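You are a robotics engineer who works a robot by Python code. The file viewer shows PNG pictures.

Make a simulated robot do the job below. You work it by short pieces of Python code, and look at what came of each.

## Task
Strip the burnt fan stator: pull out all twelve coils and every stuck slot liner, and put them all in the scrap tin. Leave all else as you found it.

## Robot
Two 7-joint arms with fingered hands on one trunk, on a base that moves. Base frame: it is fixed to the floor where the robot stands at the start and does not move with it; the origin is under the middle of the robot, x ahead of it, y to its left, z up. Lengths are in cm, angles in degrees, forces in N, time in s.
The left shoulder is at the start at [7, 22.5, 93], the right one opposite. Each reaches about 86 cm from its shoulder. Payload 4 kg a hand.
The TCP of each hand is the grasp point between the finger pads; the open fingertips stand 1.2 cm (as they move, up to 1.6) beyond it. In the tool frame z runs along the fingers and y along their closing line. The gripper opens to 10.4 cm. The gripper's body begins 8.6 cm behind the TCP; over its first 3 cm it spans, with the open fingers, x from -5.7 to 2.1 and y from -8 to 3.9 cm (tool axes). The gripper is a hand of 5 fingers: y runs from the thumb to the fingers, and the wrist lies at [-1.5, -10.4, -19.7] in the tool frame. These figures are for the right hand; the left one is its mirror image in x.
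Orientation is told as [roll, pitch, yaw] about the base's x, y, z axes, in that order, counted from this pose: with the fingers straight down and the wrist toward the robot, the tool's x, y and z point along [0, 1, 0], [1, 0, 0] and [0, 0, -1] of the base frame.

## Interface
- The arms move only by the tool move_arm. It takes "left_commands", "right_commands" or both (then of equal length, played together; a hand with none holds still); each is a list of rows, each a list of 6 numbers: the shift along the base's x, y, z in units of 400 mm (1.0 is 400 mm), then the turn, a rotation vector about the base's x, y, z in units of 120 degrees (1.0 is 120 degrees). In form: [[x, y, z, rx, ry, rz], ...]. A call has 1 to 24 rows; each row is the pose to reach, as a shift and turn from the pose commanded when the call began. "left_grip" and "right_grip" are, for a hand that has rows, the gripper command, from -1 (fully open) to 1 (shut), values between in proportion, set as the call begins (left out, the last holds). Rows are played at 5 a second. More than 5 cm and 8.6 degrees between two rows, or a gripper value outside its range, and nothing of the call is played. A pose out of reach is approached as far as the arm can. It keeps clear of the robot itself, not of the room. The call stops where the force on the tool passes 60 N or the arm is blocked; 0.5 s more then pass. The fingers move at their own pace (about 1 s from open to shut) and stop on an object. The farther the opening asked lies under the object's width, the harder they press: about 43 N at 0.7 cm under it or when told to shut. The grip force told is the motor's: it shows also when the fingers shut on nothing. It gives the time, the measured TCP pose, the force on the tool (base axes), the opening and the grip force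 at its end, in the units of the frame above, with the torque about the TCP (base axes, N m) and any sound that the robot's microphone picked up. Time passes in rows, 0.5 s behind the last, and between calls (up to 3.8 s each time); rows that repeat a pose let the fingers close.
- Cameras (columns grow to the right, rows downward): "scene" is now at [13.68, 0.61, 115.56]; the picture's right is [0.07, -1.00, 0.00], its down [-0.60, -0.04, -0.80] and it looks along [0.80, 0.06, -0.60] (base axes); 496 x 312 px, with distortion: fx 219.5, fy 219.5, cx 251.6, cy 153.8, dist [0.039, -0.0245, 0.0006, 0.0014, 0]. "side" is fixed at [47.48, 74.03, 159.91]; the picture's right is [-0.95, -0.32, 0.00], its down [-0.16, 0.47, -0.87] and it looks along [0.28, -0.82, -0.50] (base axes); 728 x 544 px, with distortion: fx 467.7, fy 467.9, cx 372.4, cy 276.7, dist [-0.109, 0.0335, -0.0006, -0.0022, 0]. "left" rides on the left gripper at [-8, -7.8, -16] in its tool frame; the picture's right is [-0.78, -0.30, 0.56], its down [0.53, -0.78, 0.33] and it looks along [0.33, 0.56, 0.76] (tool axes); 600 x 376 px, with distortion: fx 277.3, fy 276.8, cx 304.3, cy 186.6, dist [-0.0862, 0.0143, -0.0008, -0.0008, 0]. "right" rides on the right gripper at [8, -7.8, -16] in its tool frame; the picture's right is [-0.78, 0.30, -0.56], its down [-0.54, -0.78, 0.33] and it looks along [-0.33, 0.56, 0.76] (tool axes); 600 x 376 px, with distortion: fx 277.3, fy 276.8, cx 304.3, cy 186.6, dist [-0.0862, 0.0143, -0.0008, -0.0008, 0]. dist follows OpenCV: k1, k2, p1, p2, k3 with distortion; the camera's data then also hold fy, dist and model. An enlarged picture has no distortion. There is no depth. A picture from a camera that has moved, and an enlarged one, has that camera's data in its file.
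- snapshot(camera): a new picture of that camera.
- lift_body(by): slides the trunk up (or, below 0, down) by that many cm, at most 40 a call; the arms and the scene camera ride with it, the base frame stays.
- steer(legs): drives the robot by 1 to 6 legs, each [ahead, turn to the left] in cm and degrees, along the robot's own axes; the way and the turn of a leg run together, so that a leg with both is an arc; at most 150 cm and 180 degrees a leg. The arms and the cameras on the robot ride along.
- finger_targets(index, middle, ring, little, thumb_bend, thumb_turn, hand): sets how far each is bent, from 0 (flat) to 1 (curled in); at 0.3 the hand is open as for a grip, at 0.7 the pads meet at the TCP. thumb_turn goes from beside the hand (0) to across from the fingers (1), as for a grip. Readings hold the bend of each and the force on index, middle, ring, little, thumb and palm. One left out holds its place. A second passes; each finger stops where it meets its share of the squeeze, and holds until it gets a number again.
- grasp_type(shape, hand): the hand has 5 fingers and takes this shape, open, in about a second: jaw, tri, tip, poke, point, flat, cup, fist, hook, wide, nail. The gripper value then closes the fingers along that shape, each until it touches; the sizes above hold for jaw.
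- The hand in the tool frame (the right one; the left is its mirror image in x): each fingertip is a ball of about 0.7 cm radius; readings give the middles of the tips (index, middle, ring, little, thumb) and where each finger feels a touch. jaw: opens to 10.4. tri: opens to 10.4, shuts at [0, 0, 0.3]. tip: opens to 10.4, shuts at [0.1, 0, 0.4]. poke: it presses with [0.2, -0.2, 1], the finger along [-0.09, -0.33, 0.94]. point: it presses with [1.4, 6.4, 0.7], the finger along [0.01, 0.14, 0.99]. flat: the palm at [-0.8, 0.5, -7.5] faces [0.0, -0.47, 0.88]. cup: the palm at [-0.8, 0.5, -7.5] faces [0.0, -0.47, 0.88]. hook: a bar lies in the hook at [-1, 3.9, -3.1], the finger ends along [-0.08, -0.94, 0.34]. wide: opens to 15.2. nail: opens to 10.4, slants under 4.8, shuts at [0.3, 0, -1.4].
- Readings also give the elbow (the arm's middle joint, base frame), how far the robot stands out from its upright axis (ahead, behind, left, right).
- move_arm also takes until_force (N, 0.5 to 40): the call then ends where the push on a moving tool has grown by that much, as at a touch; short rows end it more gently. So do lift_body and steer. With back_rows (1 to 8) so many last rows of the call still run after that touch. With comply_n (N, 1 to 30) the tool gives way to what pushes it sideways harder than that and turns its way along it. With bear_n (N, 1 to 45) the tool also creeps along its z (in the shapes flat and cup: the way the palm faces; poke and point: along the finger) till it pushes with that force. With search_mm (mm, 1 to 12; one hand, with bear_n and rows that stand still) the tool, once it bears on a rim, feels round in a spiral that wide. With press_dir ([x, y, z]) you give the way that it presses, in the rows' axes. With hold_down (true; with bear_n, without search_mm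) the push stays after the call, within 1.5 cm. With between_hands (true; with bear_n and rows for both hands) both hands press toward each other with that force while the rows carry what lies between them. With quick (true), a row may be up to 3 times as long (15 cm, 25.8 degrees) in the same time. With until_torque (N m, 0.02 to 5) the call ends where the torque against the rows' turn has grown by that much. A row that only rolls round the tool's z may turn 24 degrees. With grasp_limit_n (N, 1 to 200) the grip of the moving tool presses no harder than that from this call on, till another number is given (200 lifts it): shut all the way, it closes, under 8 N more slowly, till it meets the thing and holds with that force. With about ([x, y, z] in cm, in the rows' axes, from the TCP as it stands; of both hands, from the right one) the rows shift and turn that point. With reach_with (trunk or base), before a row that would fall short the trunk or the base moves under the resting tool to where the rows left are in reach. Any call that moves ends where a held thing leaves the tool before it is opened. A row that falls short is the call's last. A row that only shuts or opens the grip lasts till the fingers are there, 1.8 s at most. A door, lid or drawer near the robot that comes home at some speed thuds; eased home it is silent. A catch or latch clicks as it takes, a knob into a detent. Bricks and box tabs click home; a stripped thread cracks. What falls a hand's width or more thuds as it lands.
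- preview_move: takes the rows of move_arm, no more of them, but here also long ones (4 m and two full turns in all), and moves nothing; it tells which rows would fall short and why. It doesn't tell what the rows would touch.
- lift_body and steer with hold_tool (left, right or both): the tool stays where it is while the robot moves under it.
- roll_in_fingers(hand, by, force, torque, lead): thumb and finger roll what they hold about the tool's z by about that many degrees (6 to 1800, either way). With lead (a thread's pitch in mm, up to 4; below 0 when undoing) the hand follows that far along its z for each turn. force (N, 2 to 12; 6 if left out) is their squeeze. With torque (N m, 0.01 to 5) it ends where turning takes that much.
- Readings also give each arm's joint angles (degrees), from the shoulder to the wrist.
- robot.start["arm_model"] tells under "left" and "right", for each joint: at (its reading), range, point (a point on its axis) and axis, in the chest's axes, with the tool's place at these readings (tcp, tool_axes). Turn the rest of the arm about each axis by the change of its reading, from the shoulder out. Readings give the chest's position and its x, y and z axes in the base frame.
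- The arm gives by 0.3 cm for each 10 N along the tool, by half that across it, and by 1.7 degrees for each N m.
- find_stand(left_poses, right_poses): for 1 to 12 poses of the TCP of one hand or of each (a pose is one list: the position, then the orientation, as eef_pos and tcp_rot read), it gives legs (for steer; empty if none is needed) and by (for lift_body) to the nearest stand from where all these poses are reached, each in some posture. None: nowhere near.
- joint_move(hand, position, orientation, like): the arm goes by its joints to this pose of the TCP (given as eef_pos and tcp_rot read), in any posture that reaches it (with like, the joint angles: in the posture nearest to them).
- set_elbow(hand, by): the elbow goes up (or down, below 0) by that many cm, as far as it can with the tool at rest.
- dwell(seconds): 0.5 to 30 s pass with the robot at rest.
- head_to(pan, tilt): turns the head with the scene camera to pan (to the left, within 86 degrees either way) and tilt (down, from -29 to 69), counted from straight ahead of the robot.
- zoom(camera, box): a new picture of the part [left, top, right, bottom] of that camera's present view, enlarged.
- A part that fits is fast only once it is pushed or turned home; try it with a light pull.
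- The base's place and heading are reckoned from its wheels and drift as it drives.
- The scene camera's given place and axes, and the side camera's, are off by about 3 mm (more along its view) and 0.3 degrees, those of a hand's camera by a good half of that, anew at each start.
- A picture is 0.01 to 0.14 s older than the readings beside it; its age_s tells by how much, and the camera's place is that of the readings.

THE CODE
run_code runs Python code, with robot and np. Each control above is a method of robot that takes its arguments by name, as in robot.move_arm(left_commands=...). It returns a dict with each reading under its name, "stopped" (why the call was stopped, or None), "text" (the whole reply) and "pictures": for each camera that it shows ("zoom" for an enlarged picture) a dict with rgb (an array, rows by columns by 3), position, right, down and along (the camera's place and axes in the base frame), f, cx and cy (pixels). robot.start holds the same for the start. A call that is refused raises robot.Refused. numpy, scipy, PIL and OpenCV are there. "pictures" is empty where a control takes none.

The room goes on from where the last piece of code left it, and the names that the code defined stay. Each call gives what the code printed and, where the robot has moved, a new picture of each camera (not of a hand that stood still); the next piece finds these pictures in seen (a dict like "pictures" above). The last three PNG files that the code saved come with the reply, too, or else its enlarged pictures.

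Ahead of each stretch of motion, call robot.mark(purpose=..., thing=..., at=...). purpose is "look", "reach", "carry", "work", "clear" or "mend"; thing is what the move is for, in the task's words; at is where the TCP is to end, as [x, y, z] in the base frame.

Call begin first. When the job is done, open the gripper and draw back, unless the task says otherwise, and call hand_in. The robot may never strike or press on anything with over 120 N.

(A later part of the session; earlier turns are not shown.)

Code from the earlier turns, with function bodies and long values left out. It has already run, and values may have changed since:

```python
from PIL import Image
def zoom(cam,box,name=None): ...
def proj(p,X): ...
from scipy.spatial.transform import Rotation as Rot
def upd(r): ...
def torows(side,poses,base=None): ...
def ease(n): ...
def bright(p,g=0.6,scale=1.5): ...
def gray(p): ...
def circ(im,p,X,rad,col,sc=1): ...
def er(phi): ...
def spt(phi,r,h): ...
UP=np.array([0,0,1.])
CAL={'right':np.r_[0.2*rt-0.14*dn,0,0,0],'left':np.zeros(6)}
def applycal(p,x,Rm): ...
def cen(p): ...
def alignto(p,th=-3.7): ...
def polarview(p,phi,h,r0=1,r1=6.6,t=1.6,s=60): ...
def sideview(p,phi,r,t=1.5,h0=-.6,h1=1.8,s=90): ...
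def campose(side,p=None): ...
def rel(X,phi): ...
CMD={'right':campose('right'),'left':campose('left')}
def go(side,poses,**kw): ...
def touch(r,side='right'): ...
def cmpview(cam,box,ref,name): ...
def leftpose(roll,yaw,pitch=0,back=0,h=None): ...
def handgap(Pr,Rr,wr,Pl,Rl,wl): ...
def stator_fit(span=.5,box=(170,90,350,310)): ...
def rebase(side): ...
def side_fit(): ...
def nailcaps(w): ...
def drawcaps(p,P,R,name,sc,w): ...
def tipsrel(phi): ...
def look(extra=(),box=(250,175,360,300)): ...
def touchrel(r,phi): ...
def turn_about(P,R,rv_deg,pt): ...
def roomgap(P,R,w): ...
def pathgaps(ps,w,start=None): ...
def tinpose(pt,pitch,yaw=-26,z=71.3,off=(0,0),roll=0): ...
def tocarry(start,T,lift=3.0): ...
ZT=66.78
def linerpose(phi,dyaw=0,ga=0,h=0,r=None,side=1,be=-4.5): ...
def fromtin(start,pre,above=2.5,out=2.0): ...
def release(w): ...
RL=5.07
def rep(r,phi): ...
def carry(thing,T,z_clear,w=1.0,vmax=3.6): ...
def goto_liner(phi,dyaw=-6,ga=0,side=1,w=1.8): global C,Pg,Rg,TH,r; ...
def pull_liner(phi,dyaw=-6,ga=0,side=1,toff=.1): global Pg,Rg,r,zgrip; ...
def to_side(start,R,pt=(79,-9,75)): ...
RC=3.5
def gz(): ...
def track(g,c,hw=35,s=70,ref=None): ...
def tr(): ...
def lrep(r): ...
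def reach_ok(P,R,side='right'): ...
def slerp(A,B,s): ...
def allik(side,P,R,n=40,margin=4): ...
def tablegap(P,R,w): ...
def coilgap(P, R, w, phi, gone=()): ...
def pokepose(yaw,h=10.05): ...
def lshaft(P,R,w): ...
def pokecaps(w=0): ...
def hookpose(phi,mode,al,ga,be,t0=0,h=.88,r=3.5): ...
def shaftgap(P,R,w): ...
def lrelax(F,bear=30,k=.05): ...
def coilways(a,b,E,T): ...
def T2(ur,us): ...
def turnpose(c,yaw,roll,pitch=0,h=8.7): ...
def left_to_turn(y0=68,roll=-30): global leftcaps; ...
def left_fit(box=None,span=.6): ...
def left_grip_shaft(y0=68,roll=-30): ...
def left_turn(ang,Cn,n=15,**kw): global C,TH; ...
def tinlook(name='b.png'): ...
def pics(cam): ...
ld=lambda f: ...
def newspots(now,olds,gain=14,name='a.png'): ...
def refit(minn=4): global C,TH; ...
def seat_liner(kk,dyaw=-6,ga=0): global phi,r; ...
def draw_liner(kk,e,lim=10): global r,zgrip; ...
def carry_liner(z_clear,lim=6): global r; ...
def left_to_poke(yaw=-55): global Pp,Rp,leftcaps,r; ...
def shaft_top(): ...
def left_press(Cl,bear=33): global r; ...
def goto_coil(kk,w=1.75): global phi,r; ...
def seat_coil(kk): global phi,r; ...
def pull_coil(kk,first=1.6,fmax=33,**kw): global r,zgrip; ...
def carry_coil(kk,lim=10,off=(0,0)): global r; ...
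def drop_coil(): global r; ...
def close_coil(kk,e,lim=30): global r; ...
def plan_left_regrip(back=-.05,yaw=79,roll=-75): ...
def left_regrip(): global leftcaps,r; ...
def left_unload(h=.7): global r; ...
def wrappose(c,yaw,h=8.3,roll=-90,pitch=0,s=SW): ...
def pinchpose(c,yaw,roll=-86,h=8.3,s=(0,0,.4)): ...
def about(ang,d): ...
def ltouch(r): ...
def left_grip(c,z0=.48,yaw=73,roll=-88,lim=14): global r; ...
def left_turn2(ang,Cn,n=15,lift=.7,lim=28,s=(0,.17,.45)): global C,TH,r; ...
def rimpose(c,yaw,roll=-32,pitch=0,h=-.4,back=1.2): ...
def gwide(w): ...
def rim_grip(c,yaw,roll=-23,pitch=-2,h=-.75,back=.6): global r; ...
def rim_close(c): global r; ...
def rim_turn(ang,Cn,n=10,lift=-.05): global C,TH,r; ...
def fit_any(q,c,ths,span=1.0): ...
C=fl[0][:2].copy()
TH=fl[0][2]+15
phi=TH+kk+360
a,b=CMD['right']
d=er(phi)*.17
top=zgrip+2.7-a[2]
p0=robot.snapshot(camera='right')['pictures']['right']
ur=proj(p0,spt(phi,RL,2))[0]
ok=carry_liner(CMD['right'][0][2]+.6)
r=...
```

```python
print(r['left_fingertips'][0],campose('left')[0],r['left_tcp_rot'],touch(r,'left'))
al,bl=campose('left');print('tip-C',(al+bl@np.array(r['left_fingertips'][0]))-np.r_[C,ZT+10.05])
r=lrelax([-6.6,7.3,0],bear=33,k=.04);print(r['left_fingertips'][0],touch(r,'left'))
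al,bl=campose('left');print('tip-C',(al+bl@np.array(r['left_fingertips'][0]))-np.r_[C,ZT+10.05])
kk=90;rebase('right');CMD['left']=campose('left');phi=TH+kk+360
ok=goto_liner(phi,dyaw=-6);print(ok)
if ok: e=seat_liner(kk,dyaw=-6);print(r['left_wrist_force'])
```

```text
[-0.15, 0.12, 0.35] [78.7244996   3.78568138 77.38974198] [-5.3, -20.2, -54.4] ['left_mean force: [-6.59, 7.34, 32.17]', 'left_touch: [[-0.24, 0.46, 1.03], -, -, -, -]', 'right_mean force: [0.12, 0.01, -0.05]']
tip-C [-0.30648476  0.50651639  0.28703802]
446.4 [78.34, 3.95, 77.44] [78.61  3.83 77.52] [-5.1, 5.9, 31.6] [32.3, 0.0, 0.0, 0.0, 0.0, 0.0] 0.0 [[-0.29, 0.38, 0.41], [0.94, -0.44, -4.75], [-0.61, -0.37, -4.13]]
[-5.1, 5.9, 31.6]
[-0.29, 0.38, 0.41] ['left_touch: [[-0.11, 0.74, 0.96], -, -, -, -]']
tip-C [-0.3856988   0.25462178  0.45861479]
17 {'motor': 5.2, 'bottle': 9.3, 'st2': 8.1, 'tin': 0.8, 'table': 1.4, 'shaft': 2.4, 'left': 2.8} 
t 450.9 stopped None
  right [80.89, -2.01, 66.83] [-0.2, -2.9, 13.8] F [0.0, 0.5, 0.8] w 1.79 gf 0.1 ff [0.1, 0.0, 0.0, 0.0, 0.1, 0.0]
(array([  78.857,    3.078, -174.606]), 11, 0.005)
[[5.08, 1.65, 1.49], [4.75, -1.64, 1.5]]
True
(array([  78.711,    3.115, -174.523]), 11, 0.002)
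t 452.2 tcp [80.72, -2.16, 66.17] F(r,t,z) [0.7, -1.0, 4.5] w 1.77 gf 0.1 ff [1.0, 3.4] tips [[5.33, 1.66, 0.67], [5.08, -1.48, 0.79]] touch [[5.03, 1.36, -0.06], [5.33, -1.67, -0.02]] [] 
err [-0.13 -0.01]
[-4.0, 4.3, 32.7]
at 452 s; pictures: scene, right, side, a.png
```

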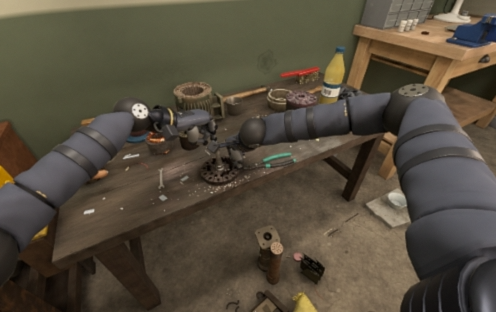

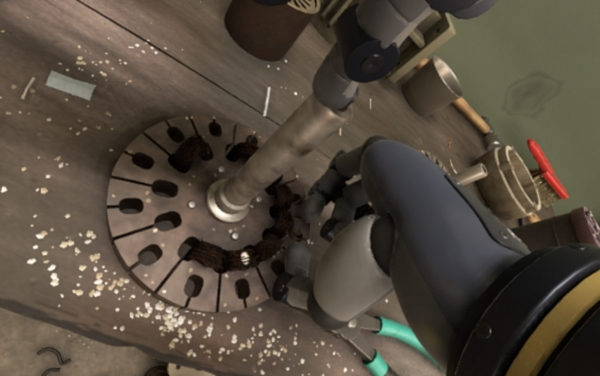

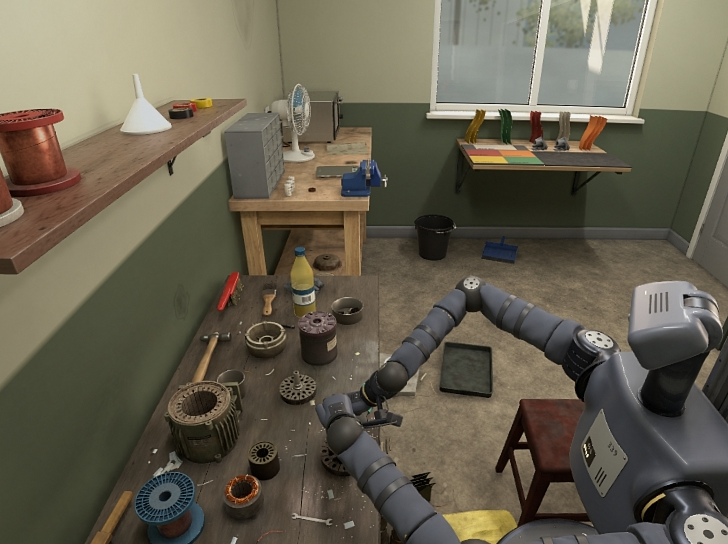

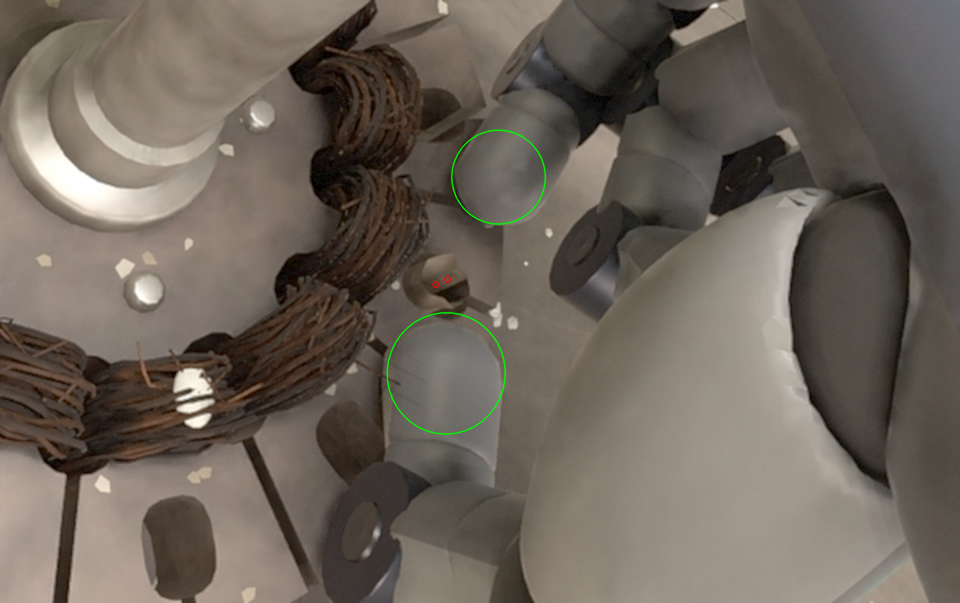

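```python
ok=draw_liner(kk,np.array([-.2,-.02]));print(ok)
p0=robot.snapshot(camera='right')['pictures']['right'];ur=proj(p0,spt(phi,RL,.6))[0]
bright(zoom('right',[int(ur[0]-26),int(ur[1]-22),int(ur[0]+26),int(ur[1]+18)]),g=.5,scale=1.0).save('b.png');print(r['left_wrist_force'])
```

```text
t 454.4 tcp [80.98, -1.98, 66.13] F(r,t,z) [0.2, 0.8, 2.9] w 0.3 gf 5.0 ff [6.4, 2.6] tips [[5.03, 1.07, 0.54], [4.94, -0.7, 0.76]] touch [[5.02, 0.6, 0.24], [5.18, -0.07, 0.31]] [] 
t 456.9 tcp [80.77, -2.13, 66.68] F(r,t,z) [0.4, 0.8, -0.4] w 0.06 gf 4.3 ff [4.4, 3.9] tips [[5.0, 0.68, 1.27], [5.13, -0.95, 1.38]] touch [[5.15, 0.18, 0.61], [5.01, -0.37, 0.69]] ['heard: pop'] 
[[0.45, 0.49, -1.37], [0.16, -1.11, -1.56]] ['right_touch: [[0.26, -0.02, -0.73], -, -, -, [0.34, -0.58, -0.84]]', 'heard: pop']
True
[-2.5, 4.1, 32.9]
at 457 s; pictures: scene, right, side, b.png
```

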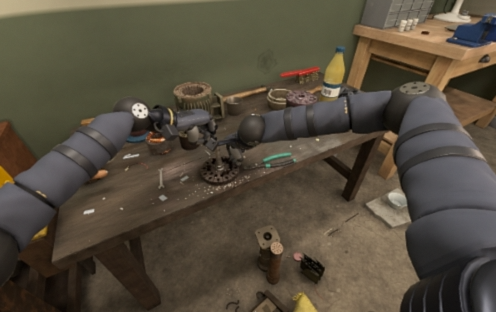

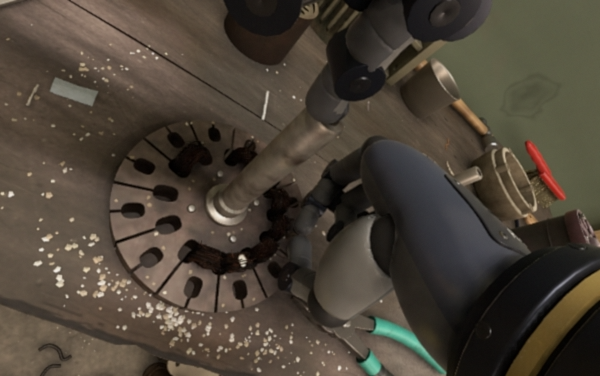

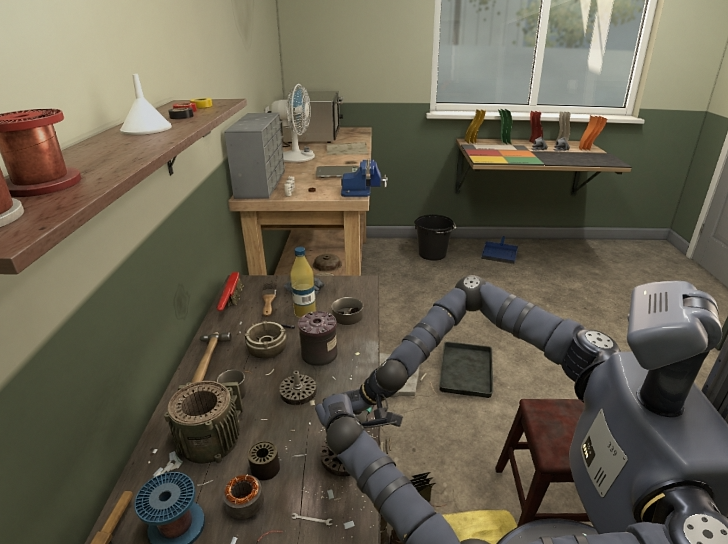

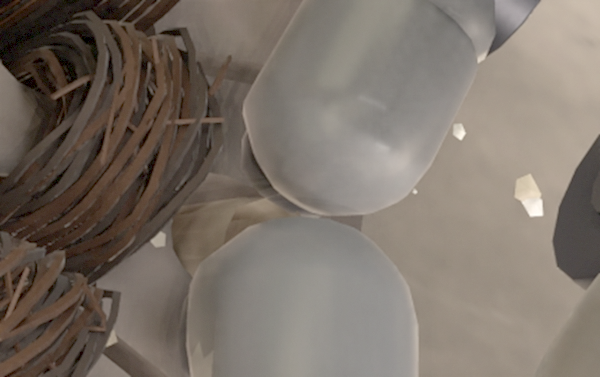

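```python
CMD['left']=campose('left')
ok=carry_liner(zgrip+2.7);print(ok)
if ok:
    r=release(1.8);tinlook('a.png');bright(zoom('side',[326,284,368,326]),g=.6,scale=1.1).save('b.png')
```

```text
20 {'motor': 3.4, 'bottle': 8.9, 'st2': 6.4, 'tin': 1.2, 'table': 1.7, 'shaft': 2.4, 'left': 2.5}
t 462.2 stopped None
  right [99.3, -54.53, 71.06] [0.4, -29.7, -31.9] F [0.0, 0.6, -0.7] w 0.0 gf 3.3 ff [3.0, 0.1, 0.1, 0.1, 3.1, 0.0]
['right_touch: [[0.18, 0.14, -0.7], -, -, -, [0.32, -0.63, -0.76]]']
True
t 463.5 stopped None
  right [99.3, -54.52, 71.06] [0.3, -29.7, -32.0] F [0.1, 0.7, -0.4] w 1.7 gf 0.0 ff [0.0, 0.1, 0.1, 0.1, 0.0, 0.1]
['left_mean force: [-3.64, 4.32, 32.33]', 'right_mean force: [-0.06, -0.23, -0.18]']
at 463 s; pictures: scene, right, side, a.png, b.png
```

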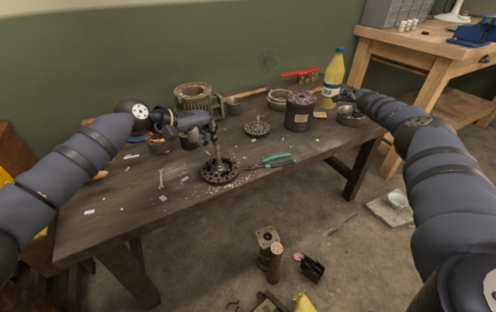

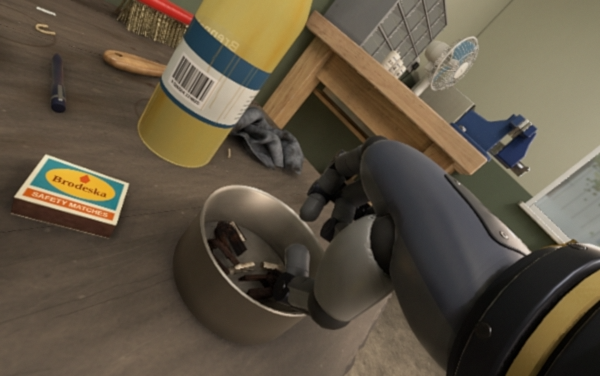

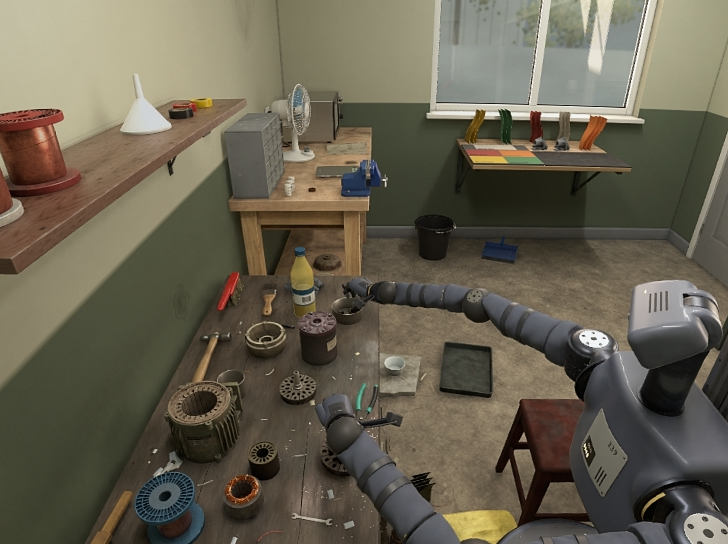

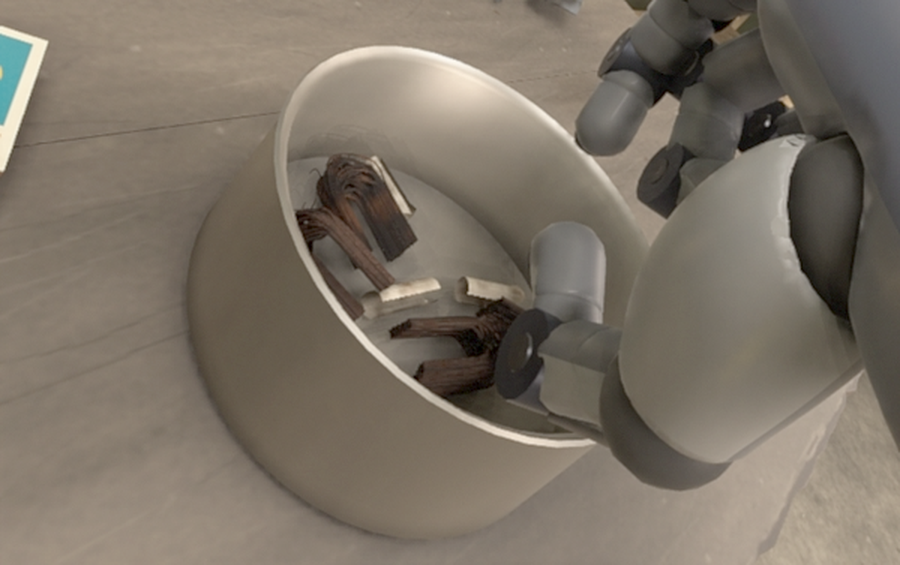

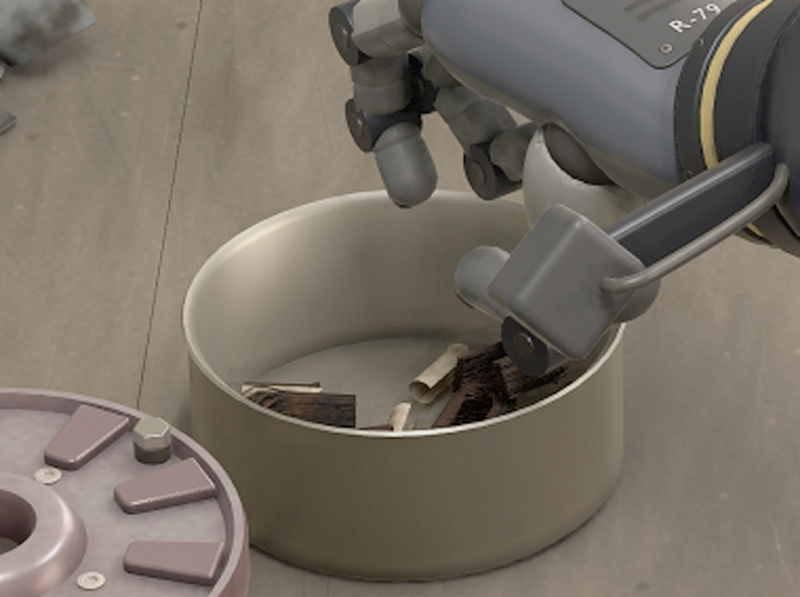

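```python
kk=360
ok=goto_coil(kk);print(ok)
if ok: e=seat_coil(kk)
```

```text
18 {'motor': 5.3, 'bottle': 9.7, 'st2': 12.0, 'tin': 0.9, 'table': 1.9, 'shaft': 0.1, 'left': 1.3}
(array([  78.965,    3.021, -174.604]), 9, 0.004)
t 468.5 tcp [75.87, 1.94, 67.92] F(r,t,z) [0.1, 0.2, 1.2] w 1.82 gf 0.1 ff [0.1, 0.1] tips [[1.75, 0.7, 2.61], [4.8, -0.68, 2.24]] touch None [] 
left [-3.4, 4.2, 32.0] [-0.21, 0.29, 0.42]
True
(array([  79.075,    3.026, -174.607]), 8, 0.005)
t 469.8 tcp [75.69, 1.87, 66.25] F(r,t,z) [1.7, 0.5, 5.2] w 1.89 gf 0.3 ff [0.0, 5.8] tips [[2.06, 0.62, 1.07], [5.05, -0.78, 0.79]] touch [[5.34, -0.68, 0.01]] [] 
err [-0.05  0.11]
at 470 s; pictures: scene, right, side, a.png
```

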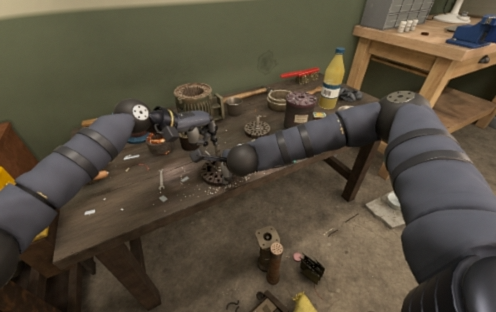

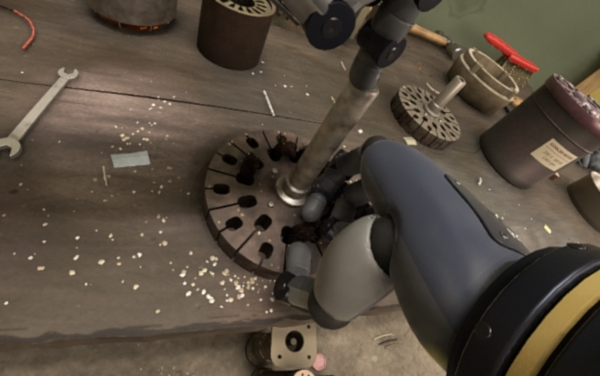

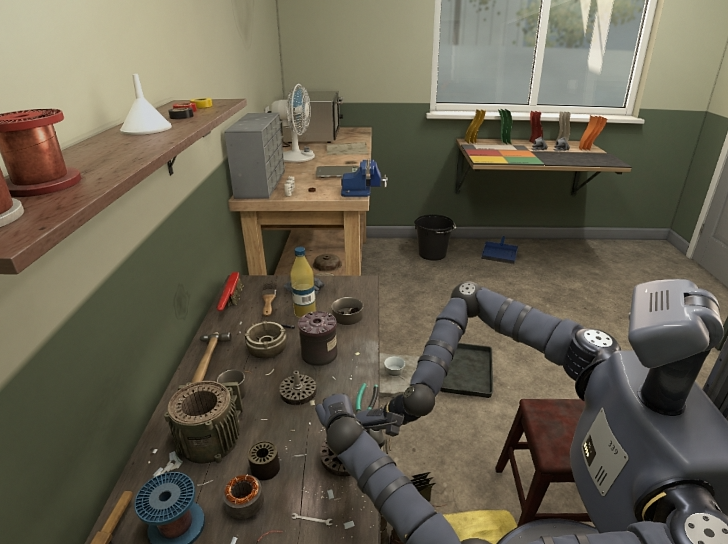

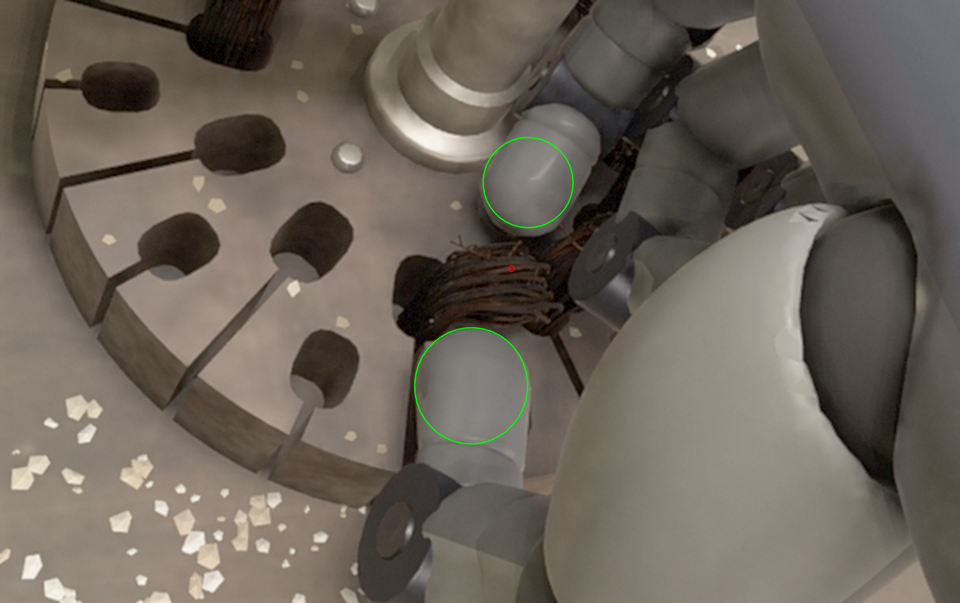

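```python
tp,tc=close_coil(kk,e);print(tp,tc)
```

```text
t 471.4 tcp [75.62, 1.91, 66.23] F(r,t,z) [0.3, -2.4, 3.5] w 0.62 gf 30.0 ff [24.5, 26.0] tips [[2.9, -0.07, 0.96], [4.81, -0.83, 0.89]] touch [[3.2, -0.03, 0.89], [4.06, -0.99, 0.36]] [] 
[[0.43, 0.88, -1.45], [0.26, -1.16, -1.63]] ['left_mean force: [-2.77, 3.64, 31.85]', 'right_mean force: [-1.08, 2.14, 3.45]', 'right_touch: [[0.25, 0.63, -1.45], -, -, -, [0.59, -0.63, -0.95]]']
[[ 2.9  -0.07  0.96]
 [ 4.81 -0.83  0.89]] [[ 3.2  -0.03  0.89]
 [ 4.06 -0.99  0.36]]
at 471 s; pictures: scene, right, side
```

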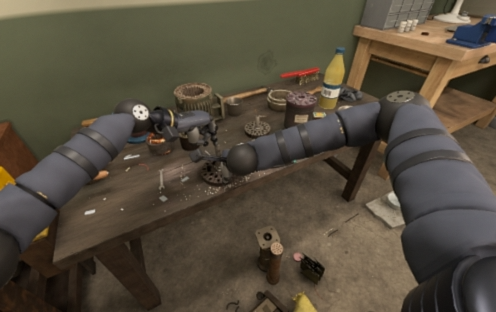

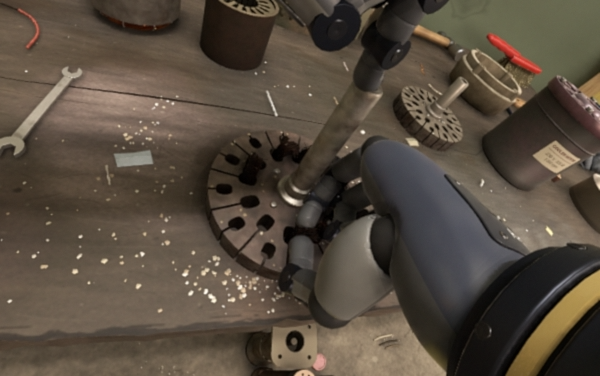

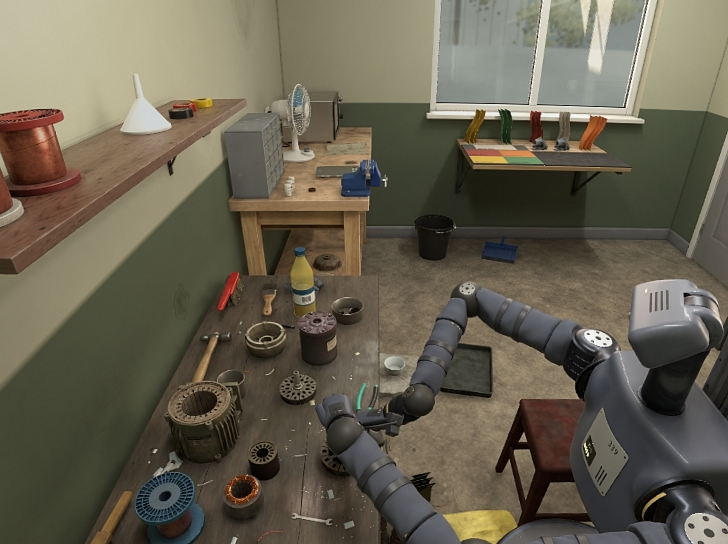

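```python
def left_bear(n,d=(0,0),rows=3):
    al,bl=rebase('left');d=np.r_[d,0.0]
    r=go('left',[(al+d*min(1,(i+1)/2),bl) for i in range(rows)],bear_n=n,press_dir=[0,0,-1],hold_down=True)
    al,bl=campose('left');print('left',r['left_wrist_force'],r['left_fingertips'][0],'tip-C',((al+bl@np.array(r['left_fingertips'][0]))-np.r_[C,ZT+10.05]).round(2));return r
def drag(ang,n=5,lift=.12,**kw):
    global r,TH,phi
    a,b=rebase('right');c0=np.r_[C,0];ps=[]
    for s_ in ease(n):
        Rz=Rot.from_euler('z',ang*s_,degrees=True).as_matrix();ps.append((c0+Rz@(a-c0)+UP*lift,Rz@b))
    robot.mark(purpose='work',thing='stator',at=list(ps[-1][0]))
    r=go('right',ps,**kw);print(r['stopped'],r['right_wrist_force'],r['right_ft_torque'],'left',r['left_wrist_force'],r['left_fingertips'][0],campose('left')[0].round(2))
    a,b=campose('right');q=applycal(zoom('right',[170,90,350,310]),CAL['right'],b)
    f=fit_any(q,C,np.arange(TH-15+ang,TH-15+.1,max(3.5,abs(ang)/8)) if abs(ang)<28 else np.arange(TH-15+ang,TH-15+ang+24,3.5),span=.8);print(f);return f
robot.mark(purpose='work',thing='stator',at=list(campose('left')[0]))
print(campose('left')[0].round(2))
r=left_bear(15)
f=drag(-14);rep(r,f[0][2]+15+kk);print(touch(r,'left'))
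```

```text
[78.51  3.91 77.38]
left [-0.6, 1.0, 16.3] [-0.28, 0.38, 0.5] tip-C [-0.55  0.21  0.38]
None [-3.3, -8.7, 6.4] [0.09, 0.13, 0.15] left [0.5, 2.7, 15.6] [-0.19, 0.29, 0.37] [78.62  3.85 77.4 ]
(array([  78.849,    3.024, -174.583]), 7, 0.003)
t 473.7 tcp [75.57, 2.24, 66.22] F(r,t,z) [6.1, 7.0, 6.4] w 0.56 gf 30.0 ff [29.1, 30.2] tips [[2.88, -0.13, 0.91], [4.69, -0.92, 0.85]] touch [[3.2, -0.11, 0.73], [4.06, -0.92, 0.13]] [] 
['left_touch: [[-0.21, 0.58, 0.97], -, -, -, -]']
at 474 s; pictures: scene, right, side, 1748_zoom.png
```

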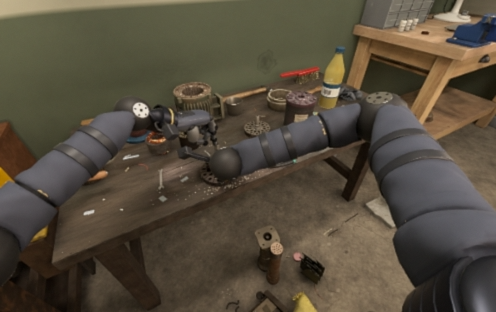

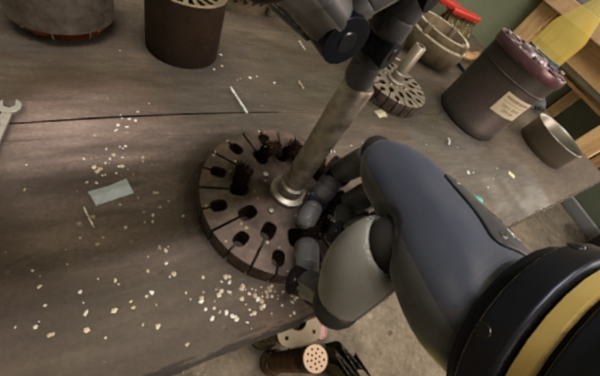

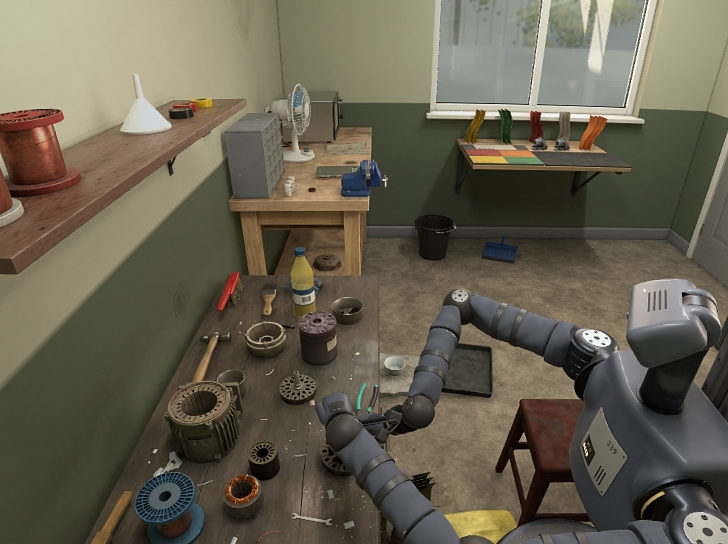

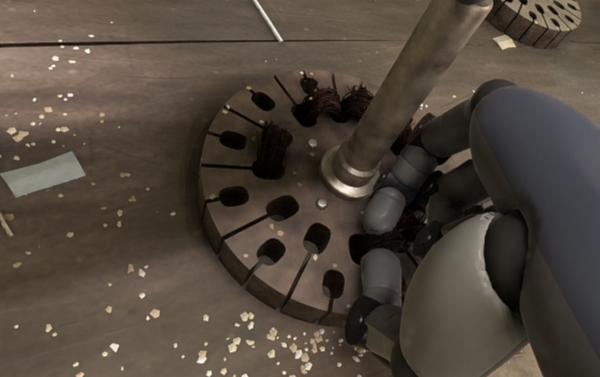

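```python
a,b=CMD['right'];d=-er(196+90)*.35+UP*.95
r=go('right',[(a+d*s,b) for s in (.3,.65,1,1)]);print(r['stopped'],r['right_wrist_force'],r['right_ft_torque'],'left',r['left_wrist_force'],r['left_fingertips'][0],campose('left')[0].round(2))
a,b=campose('right');q=applycal(zoom('right',[170,90,350,310]),CAL['right'],b)
f=fit_any(q,C,np.arange(-192,-173,3.5),span=.8);print(f);rep(r,f[0][2]+15+kk);print(touch(r,'left'))
```

```text
None [-0.2, -6.2, -7.0] [0.01, 0.12, 0.12] left [-0.5, 3.1, 15.5] [-0.21, 0.18, 0.32] [78.84  3.85 77.42]
(array([  78.944,    3.243, -177.619]), 7, 0.003)
t 474.9 tcp [75.58, 2.62, 66.37] F(r,t,z) [2.0, 5.9, -7.0] w 0.33 gf 30.5 ff [24.2, 23.0] tips [[2.68, -0.26, 0.99], [4.51, -1.2, 0.9]] touch [[3.0, -0.4, 0.85], [3.93, -1.14, 0.32]] [] 
['left_touch: [[-0.14, 0.52, 1.05], -, -, -, -]']
at 475 s; pictures: scene, right, side, 1755_zoom.png
```

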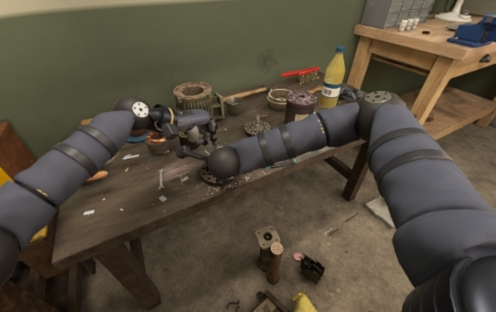

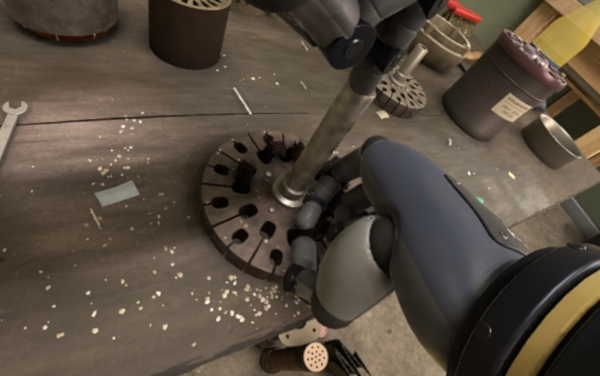

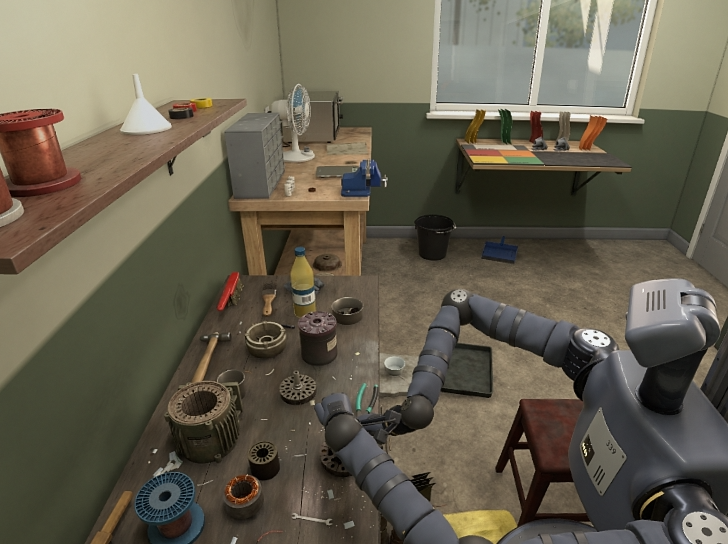

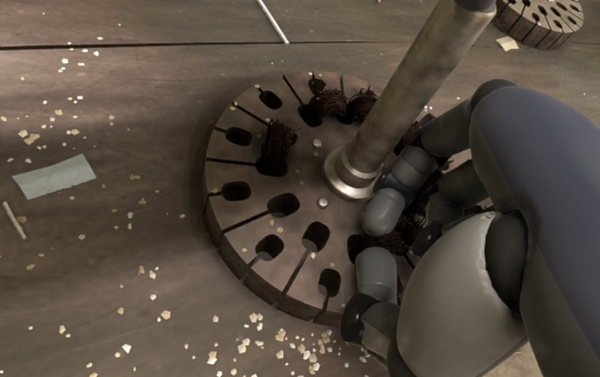

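```python
C=f[0][:2].copy();TH=f[0][2]+15
a,b=CMD['right'];c0=np.r_[C,0];T_=-er(192+90);ps=[];n=6
for s_ in ease(n):
    Rz=Rot.from_euler('z',-7*s_,degrees=True).as_matrix();ps.append((c0+Rz@(a-c0)+T_*.72*s_+UP*.1*s_,Rz@b))
lrows=[list(T_*.2*s_/40)+[0,0,0] for s_ in ease(n)]
rrows=torows('right',ps,CMD['right']);print(robot.preview_move(right_commands=rrows)['text'][:80],handgap(*ps[-1],.4,*campose('left'),1))
robot.mark(purpose='work',thing='stator',at=list(ps[-1][0]))
r=upd(robot.move_arm(left_commands=lrows,right_commands=rrows));CMD['right']=ps[-1]
print(r['stopped'],r['right_wrist_force'],r['right_ft_torque'],'left',r['left_wrist_force'],r['left_fingertips'][0],campose('left')[0].round(2))
a,b=campose('right');q=applycal(zoom('right',[170,90,350,310]),CAL['right'],b)
f=fit_any(q,C,np.arange(-196,-175,3.5),span=.9);print(f);C=f[0][:2].copy();TH=f[0][2]+15;rep(r,TH+kk);print(touch(r,'left'))
al,bl=campose('left');print('tip-C',((al+bl@np.array(r['left_fingertips'][0]))-np.r_[C,ZT+10.05]).round(2))
```

```text
every row is in reach
right fingertips at the last pose, as now bent (base frame 0.97
None [4.7, -6.7, -8.6] [0.02, 0.19, 0.14] left [-1.2, 3.5, 16.4] [-0.23, 0.25, 0.39] [78.77  4.1  77.49]
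(array([  79.14 ,    3.594, -185.571]), 8, 0.003)
t 476.6 tcp [75.52, 3.61, 66.38] F(r,t,z) [-3.5, 7.4, -8.6] w 0.25 gf 30.4 ff [29.4, 23.4] tips [[2.7, -0.09, 1.07], [4.43, -1.24, 1.13]] touch [[3.02, -0.24, 0.91], [3.86, -0.94, 0.57]] [] 
['left_touch: [[-0.07, 0.57, 0.96], -, -, -, -]']
tip-C [-0.38  0.06  0.4 ]
at 477 s; pictures: scene, right, side, 1764_zoom.png
```

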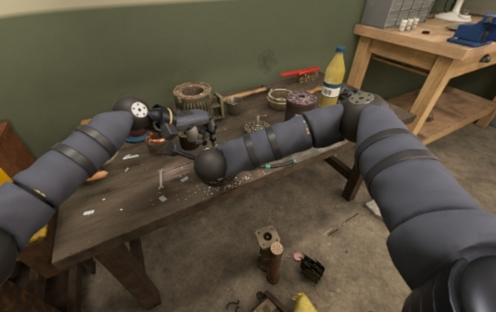

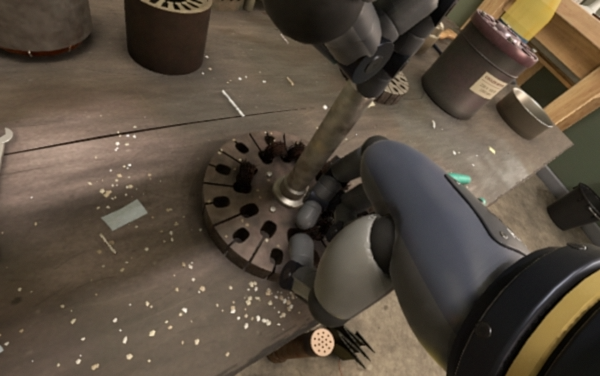

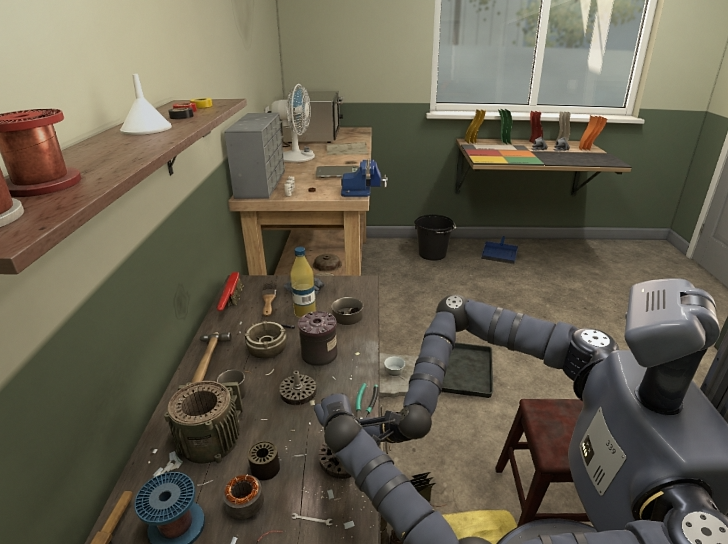

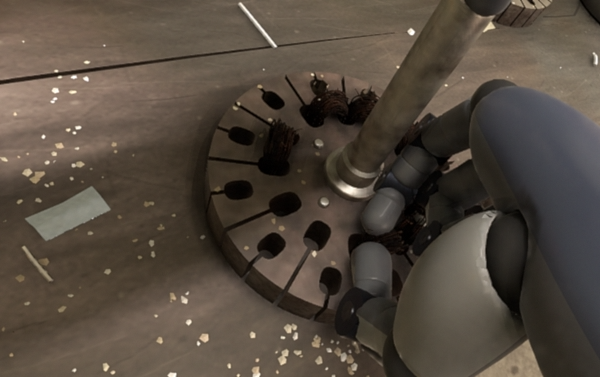

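```python
robot.mark(purpose='work',thing='stator',at=list(campose('left')[0]))
r=left_bear(33,d=(.12,.05),rows=3)
def pull_after_drag(kk,untw,d,first=1.0):
    global r,zgrip
    phi=TH+kk;a,b=CMD['right'];piv=spt(phi,3.5,0);zgrip=ZT-.55;piv[2]=a[2];ps=[]
    for s_ in (.25,.5,.75,1):
        k_=min(1,s_*2);Rz=Rot.from_euler('z',untw*k_,degrees=True).as_matrix();ps.append((piv+Rz@(a-piv)+np.r_[d,0]*k_+UP*first*s_**1.5,Rz@b))
    robot.mark(purpose='work',thing='coil',at=list(ps[-1][0]+UP))
    r=go('right',ps);Fm=rep(r,phi);tot=first
    while not (r['stopped'] or 'heard' in r['text'] or Fm[2]<-33 or Fm[2]>-6 or tot>2.6):
        a,b=CMD['right'];r=go('right',[(a+UP*.2,b),(a+UP*.38,b)]);tot+=.38;Fm=rep(r,phi);print('    ',r['right_fingertips'][::4],r['left_wrist_force'])
    print('rise',round(campose('right')[0][2]-zgrip,2),r['right_fingertips'][::4],touch(r))
    look([spt(phi,RC,1.15)],box=(235,170,365,300));return 'pop' in r['text']
ok=pull_after_drag(kk,9,np.array([.28,-.42]),first=1.1);print(ok)
```

```text
left [-3.1, 2.7, 30.9] [-0.23, 0.25, 0.39] tip-C [-0.32 -0.05  0.47]
t 478.8 tcp [75.39, 3.28, 66.77] F(r,t,z) [-4.7, 1.4, -24.0] w 0.0 gf 29.8 ff [32.1, 21.7] tips [[2.91, 0.27, 1.25], [4.69, -0.87, 1.39]] touch [[3.35, 0.13, 0.86], [4.21, -0.52, 0.56]] [] 
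t 479.7 tcp [75.39, 3.3, 67.1] F(r,t,z) [-5.7, 0.5, -25.4] w 0.0 gf 30.6 ff [47.6, 26.2] tips [[2.85, 0.2, 1.41], [4.43, -0.68, 1.44]] touch [[3.14, 0.09, 0.89], [4.0, -0.49, 0.62]] [] 
     [[0.2, 0.88, -1.02], [0.25, -0.91, -1.2]] [-5.6, 2.2, 34.3]
t 480.6 tcp [75.45, 3.49, 69.04] F(r,t,z) [1.4, 1.4, 0.6] w 0.0 gf 30.1 ff [1.8, 0.1] tips [[3.38, -0.6, 3.75], [4.13, -0.96, 3.7]] touch [[0.68, 0.77, 6.17]] ['heard: pop'] 
     [[0.39, 0.32, -1.43], [0.35, -0.51, -1.48]] [-1.6, 1.4, 30.7]
rise 2.79 [[0.39, 0.32, -1.43], [0.35, -0.51, -1.48]] ['right_touch: [[1.0, 3.59, -3.43], -, -, -, -]', 'heard: pop']
True
at 481 s; pictures: scene, right, side, a.png
```

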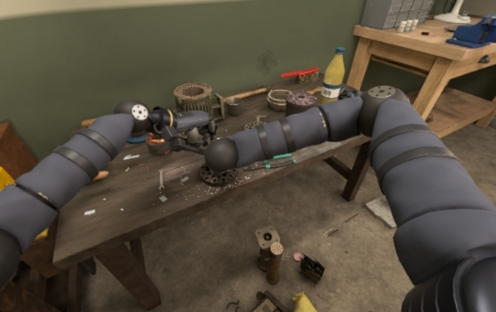

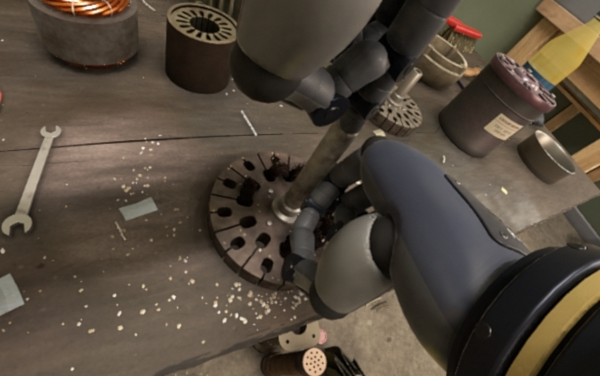

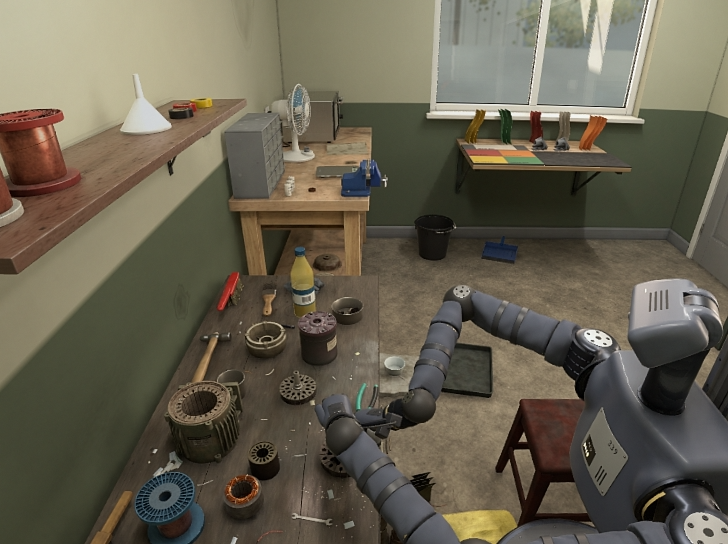

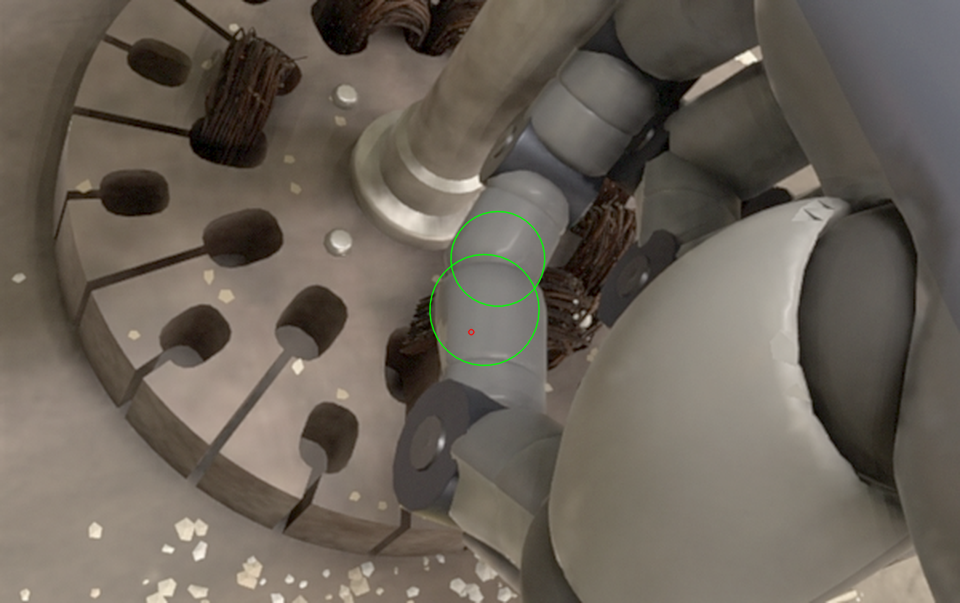

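```python
phi=TH+kk
p0=robot.snapshot(camera='scene')['pictures']['scene'];us=proj(p0,spt(phi,RC,1))[0]
bright(zoom('scene',[int(us[0]-20),int(us[1]-18),int(us[0]+22),int(us[1]+14)]),g=.5,scale=1.6).save('a.png')
p0=robot.snapshot(camera='left')['pictures']['left'];ul=proj(p0,spt(phi,RC,1))[0];print(ul)
bright(zoom('left',[int(ul[0]-55),int(min(ul[1]+30,376)-85),int(ul[0]+55),int(min(ul[1]+30,376))]),g=.5,scale=1.5).save('b.png')
p0=robot.snapshot(camera='side')['pictures']['side'];ul=proj(p0,spt(phi,RC,1))[0]
bright(zoom('side',[int(ul[0]-25),int(ul[1]-25),int(ul[0]+25),int(ul[1]+20)]),g=.5,scale=1.2).save('c.png')
```

```text
[402.26755376 289.96697915]
at 481 s; pictures: a.png, b.png, c.png
```

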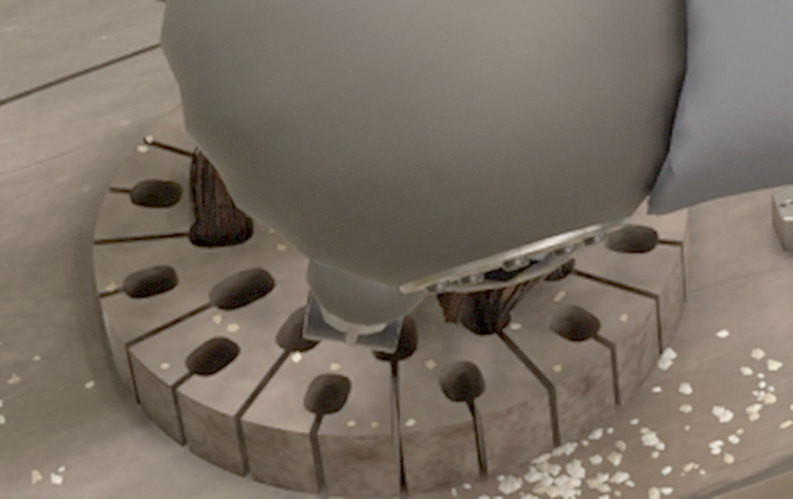

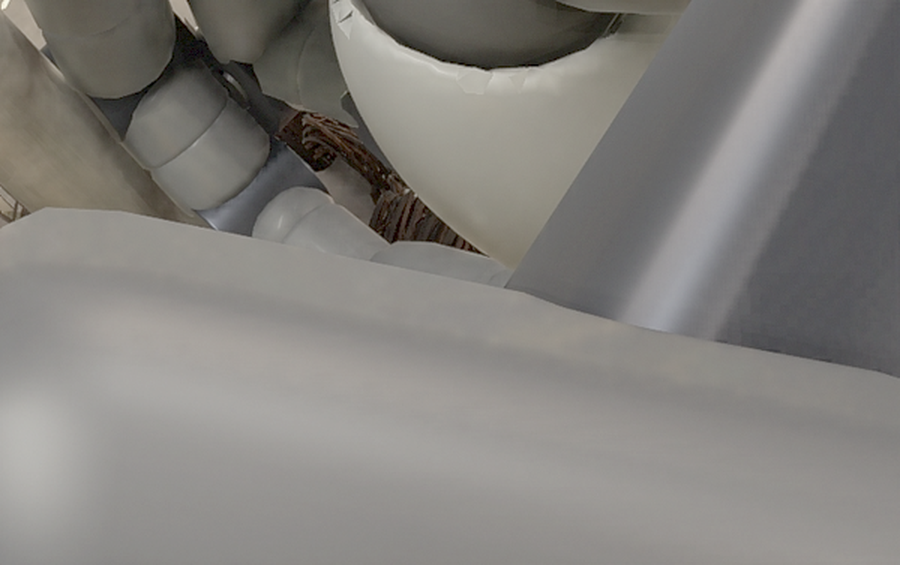

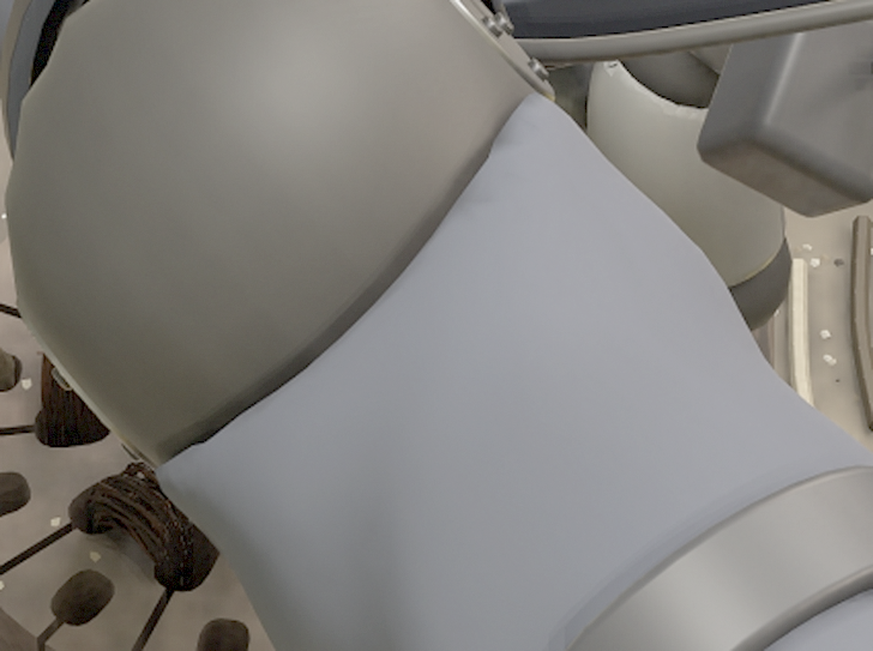

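```python
a,b=campose('right');q=applycal(zoom('right',[275,215,335,265]),CAL['right'],b);im=np.array(bright(q,g=.45,scale=1.6))
for ph_,h_,col in ((phi-12,0,(0,255,0)),(phi+12,0,(0,255,0)),(phi-12,1,(255,0,0)),(phi+12,1,(255,0,0))): circ(im,q,spt(ph_,3.55,h_),.04,col,1.6)
Image.fromarray(im).save('a.png')
p0=robot.snapshot(camera='scene')['pictures']['scene'];us=proj(p0,spt(phi+10,RC,.5))[0]
qs=applycal(zoom('scene',[int(us[0]-8),int(us[1]-6),int(us[0]+8),int(us[1]+5)]),CAL['scene'],np.eye(3));im=np.array(bright(qs,g=.45,scale=1.6))
for ph_,h_,col in ((phi-12,0,(0,255,0)),(phi+12,0,(0,255,0)),(phi-12,1,(255,0,0)),(phi+12,1,(255,0,0))): circ(im,qs,spt(ph_,3.55,h_),.04,col,1.6)
Image.fromarray(im).save('b.png');print(refit())
```

```text
(array([  79.009,    3.418, -183.656]), 7, 0.005)
at 481 s; pictures: a.png, b.png
```

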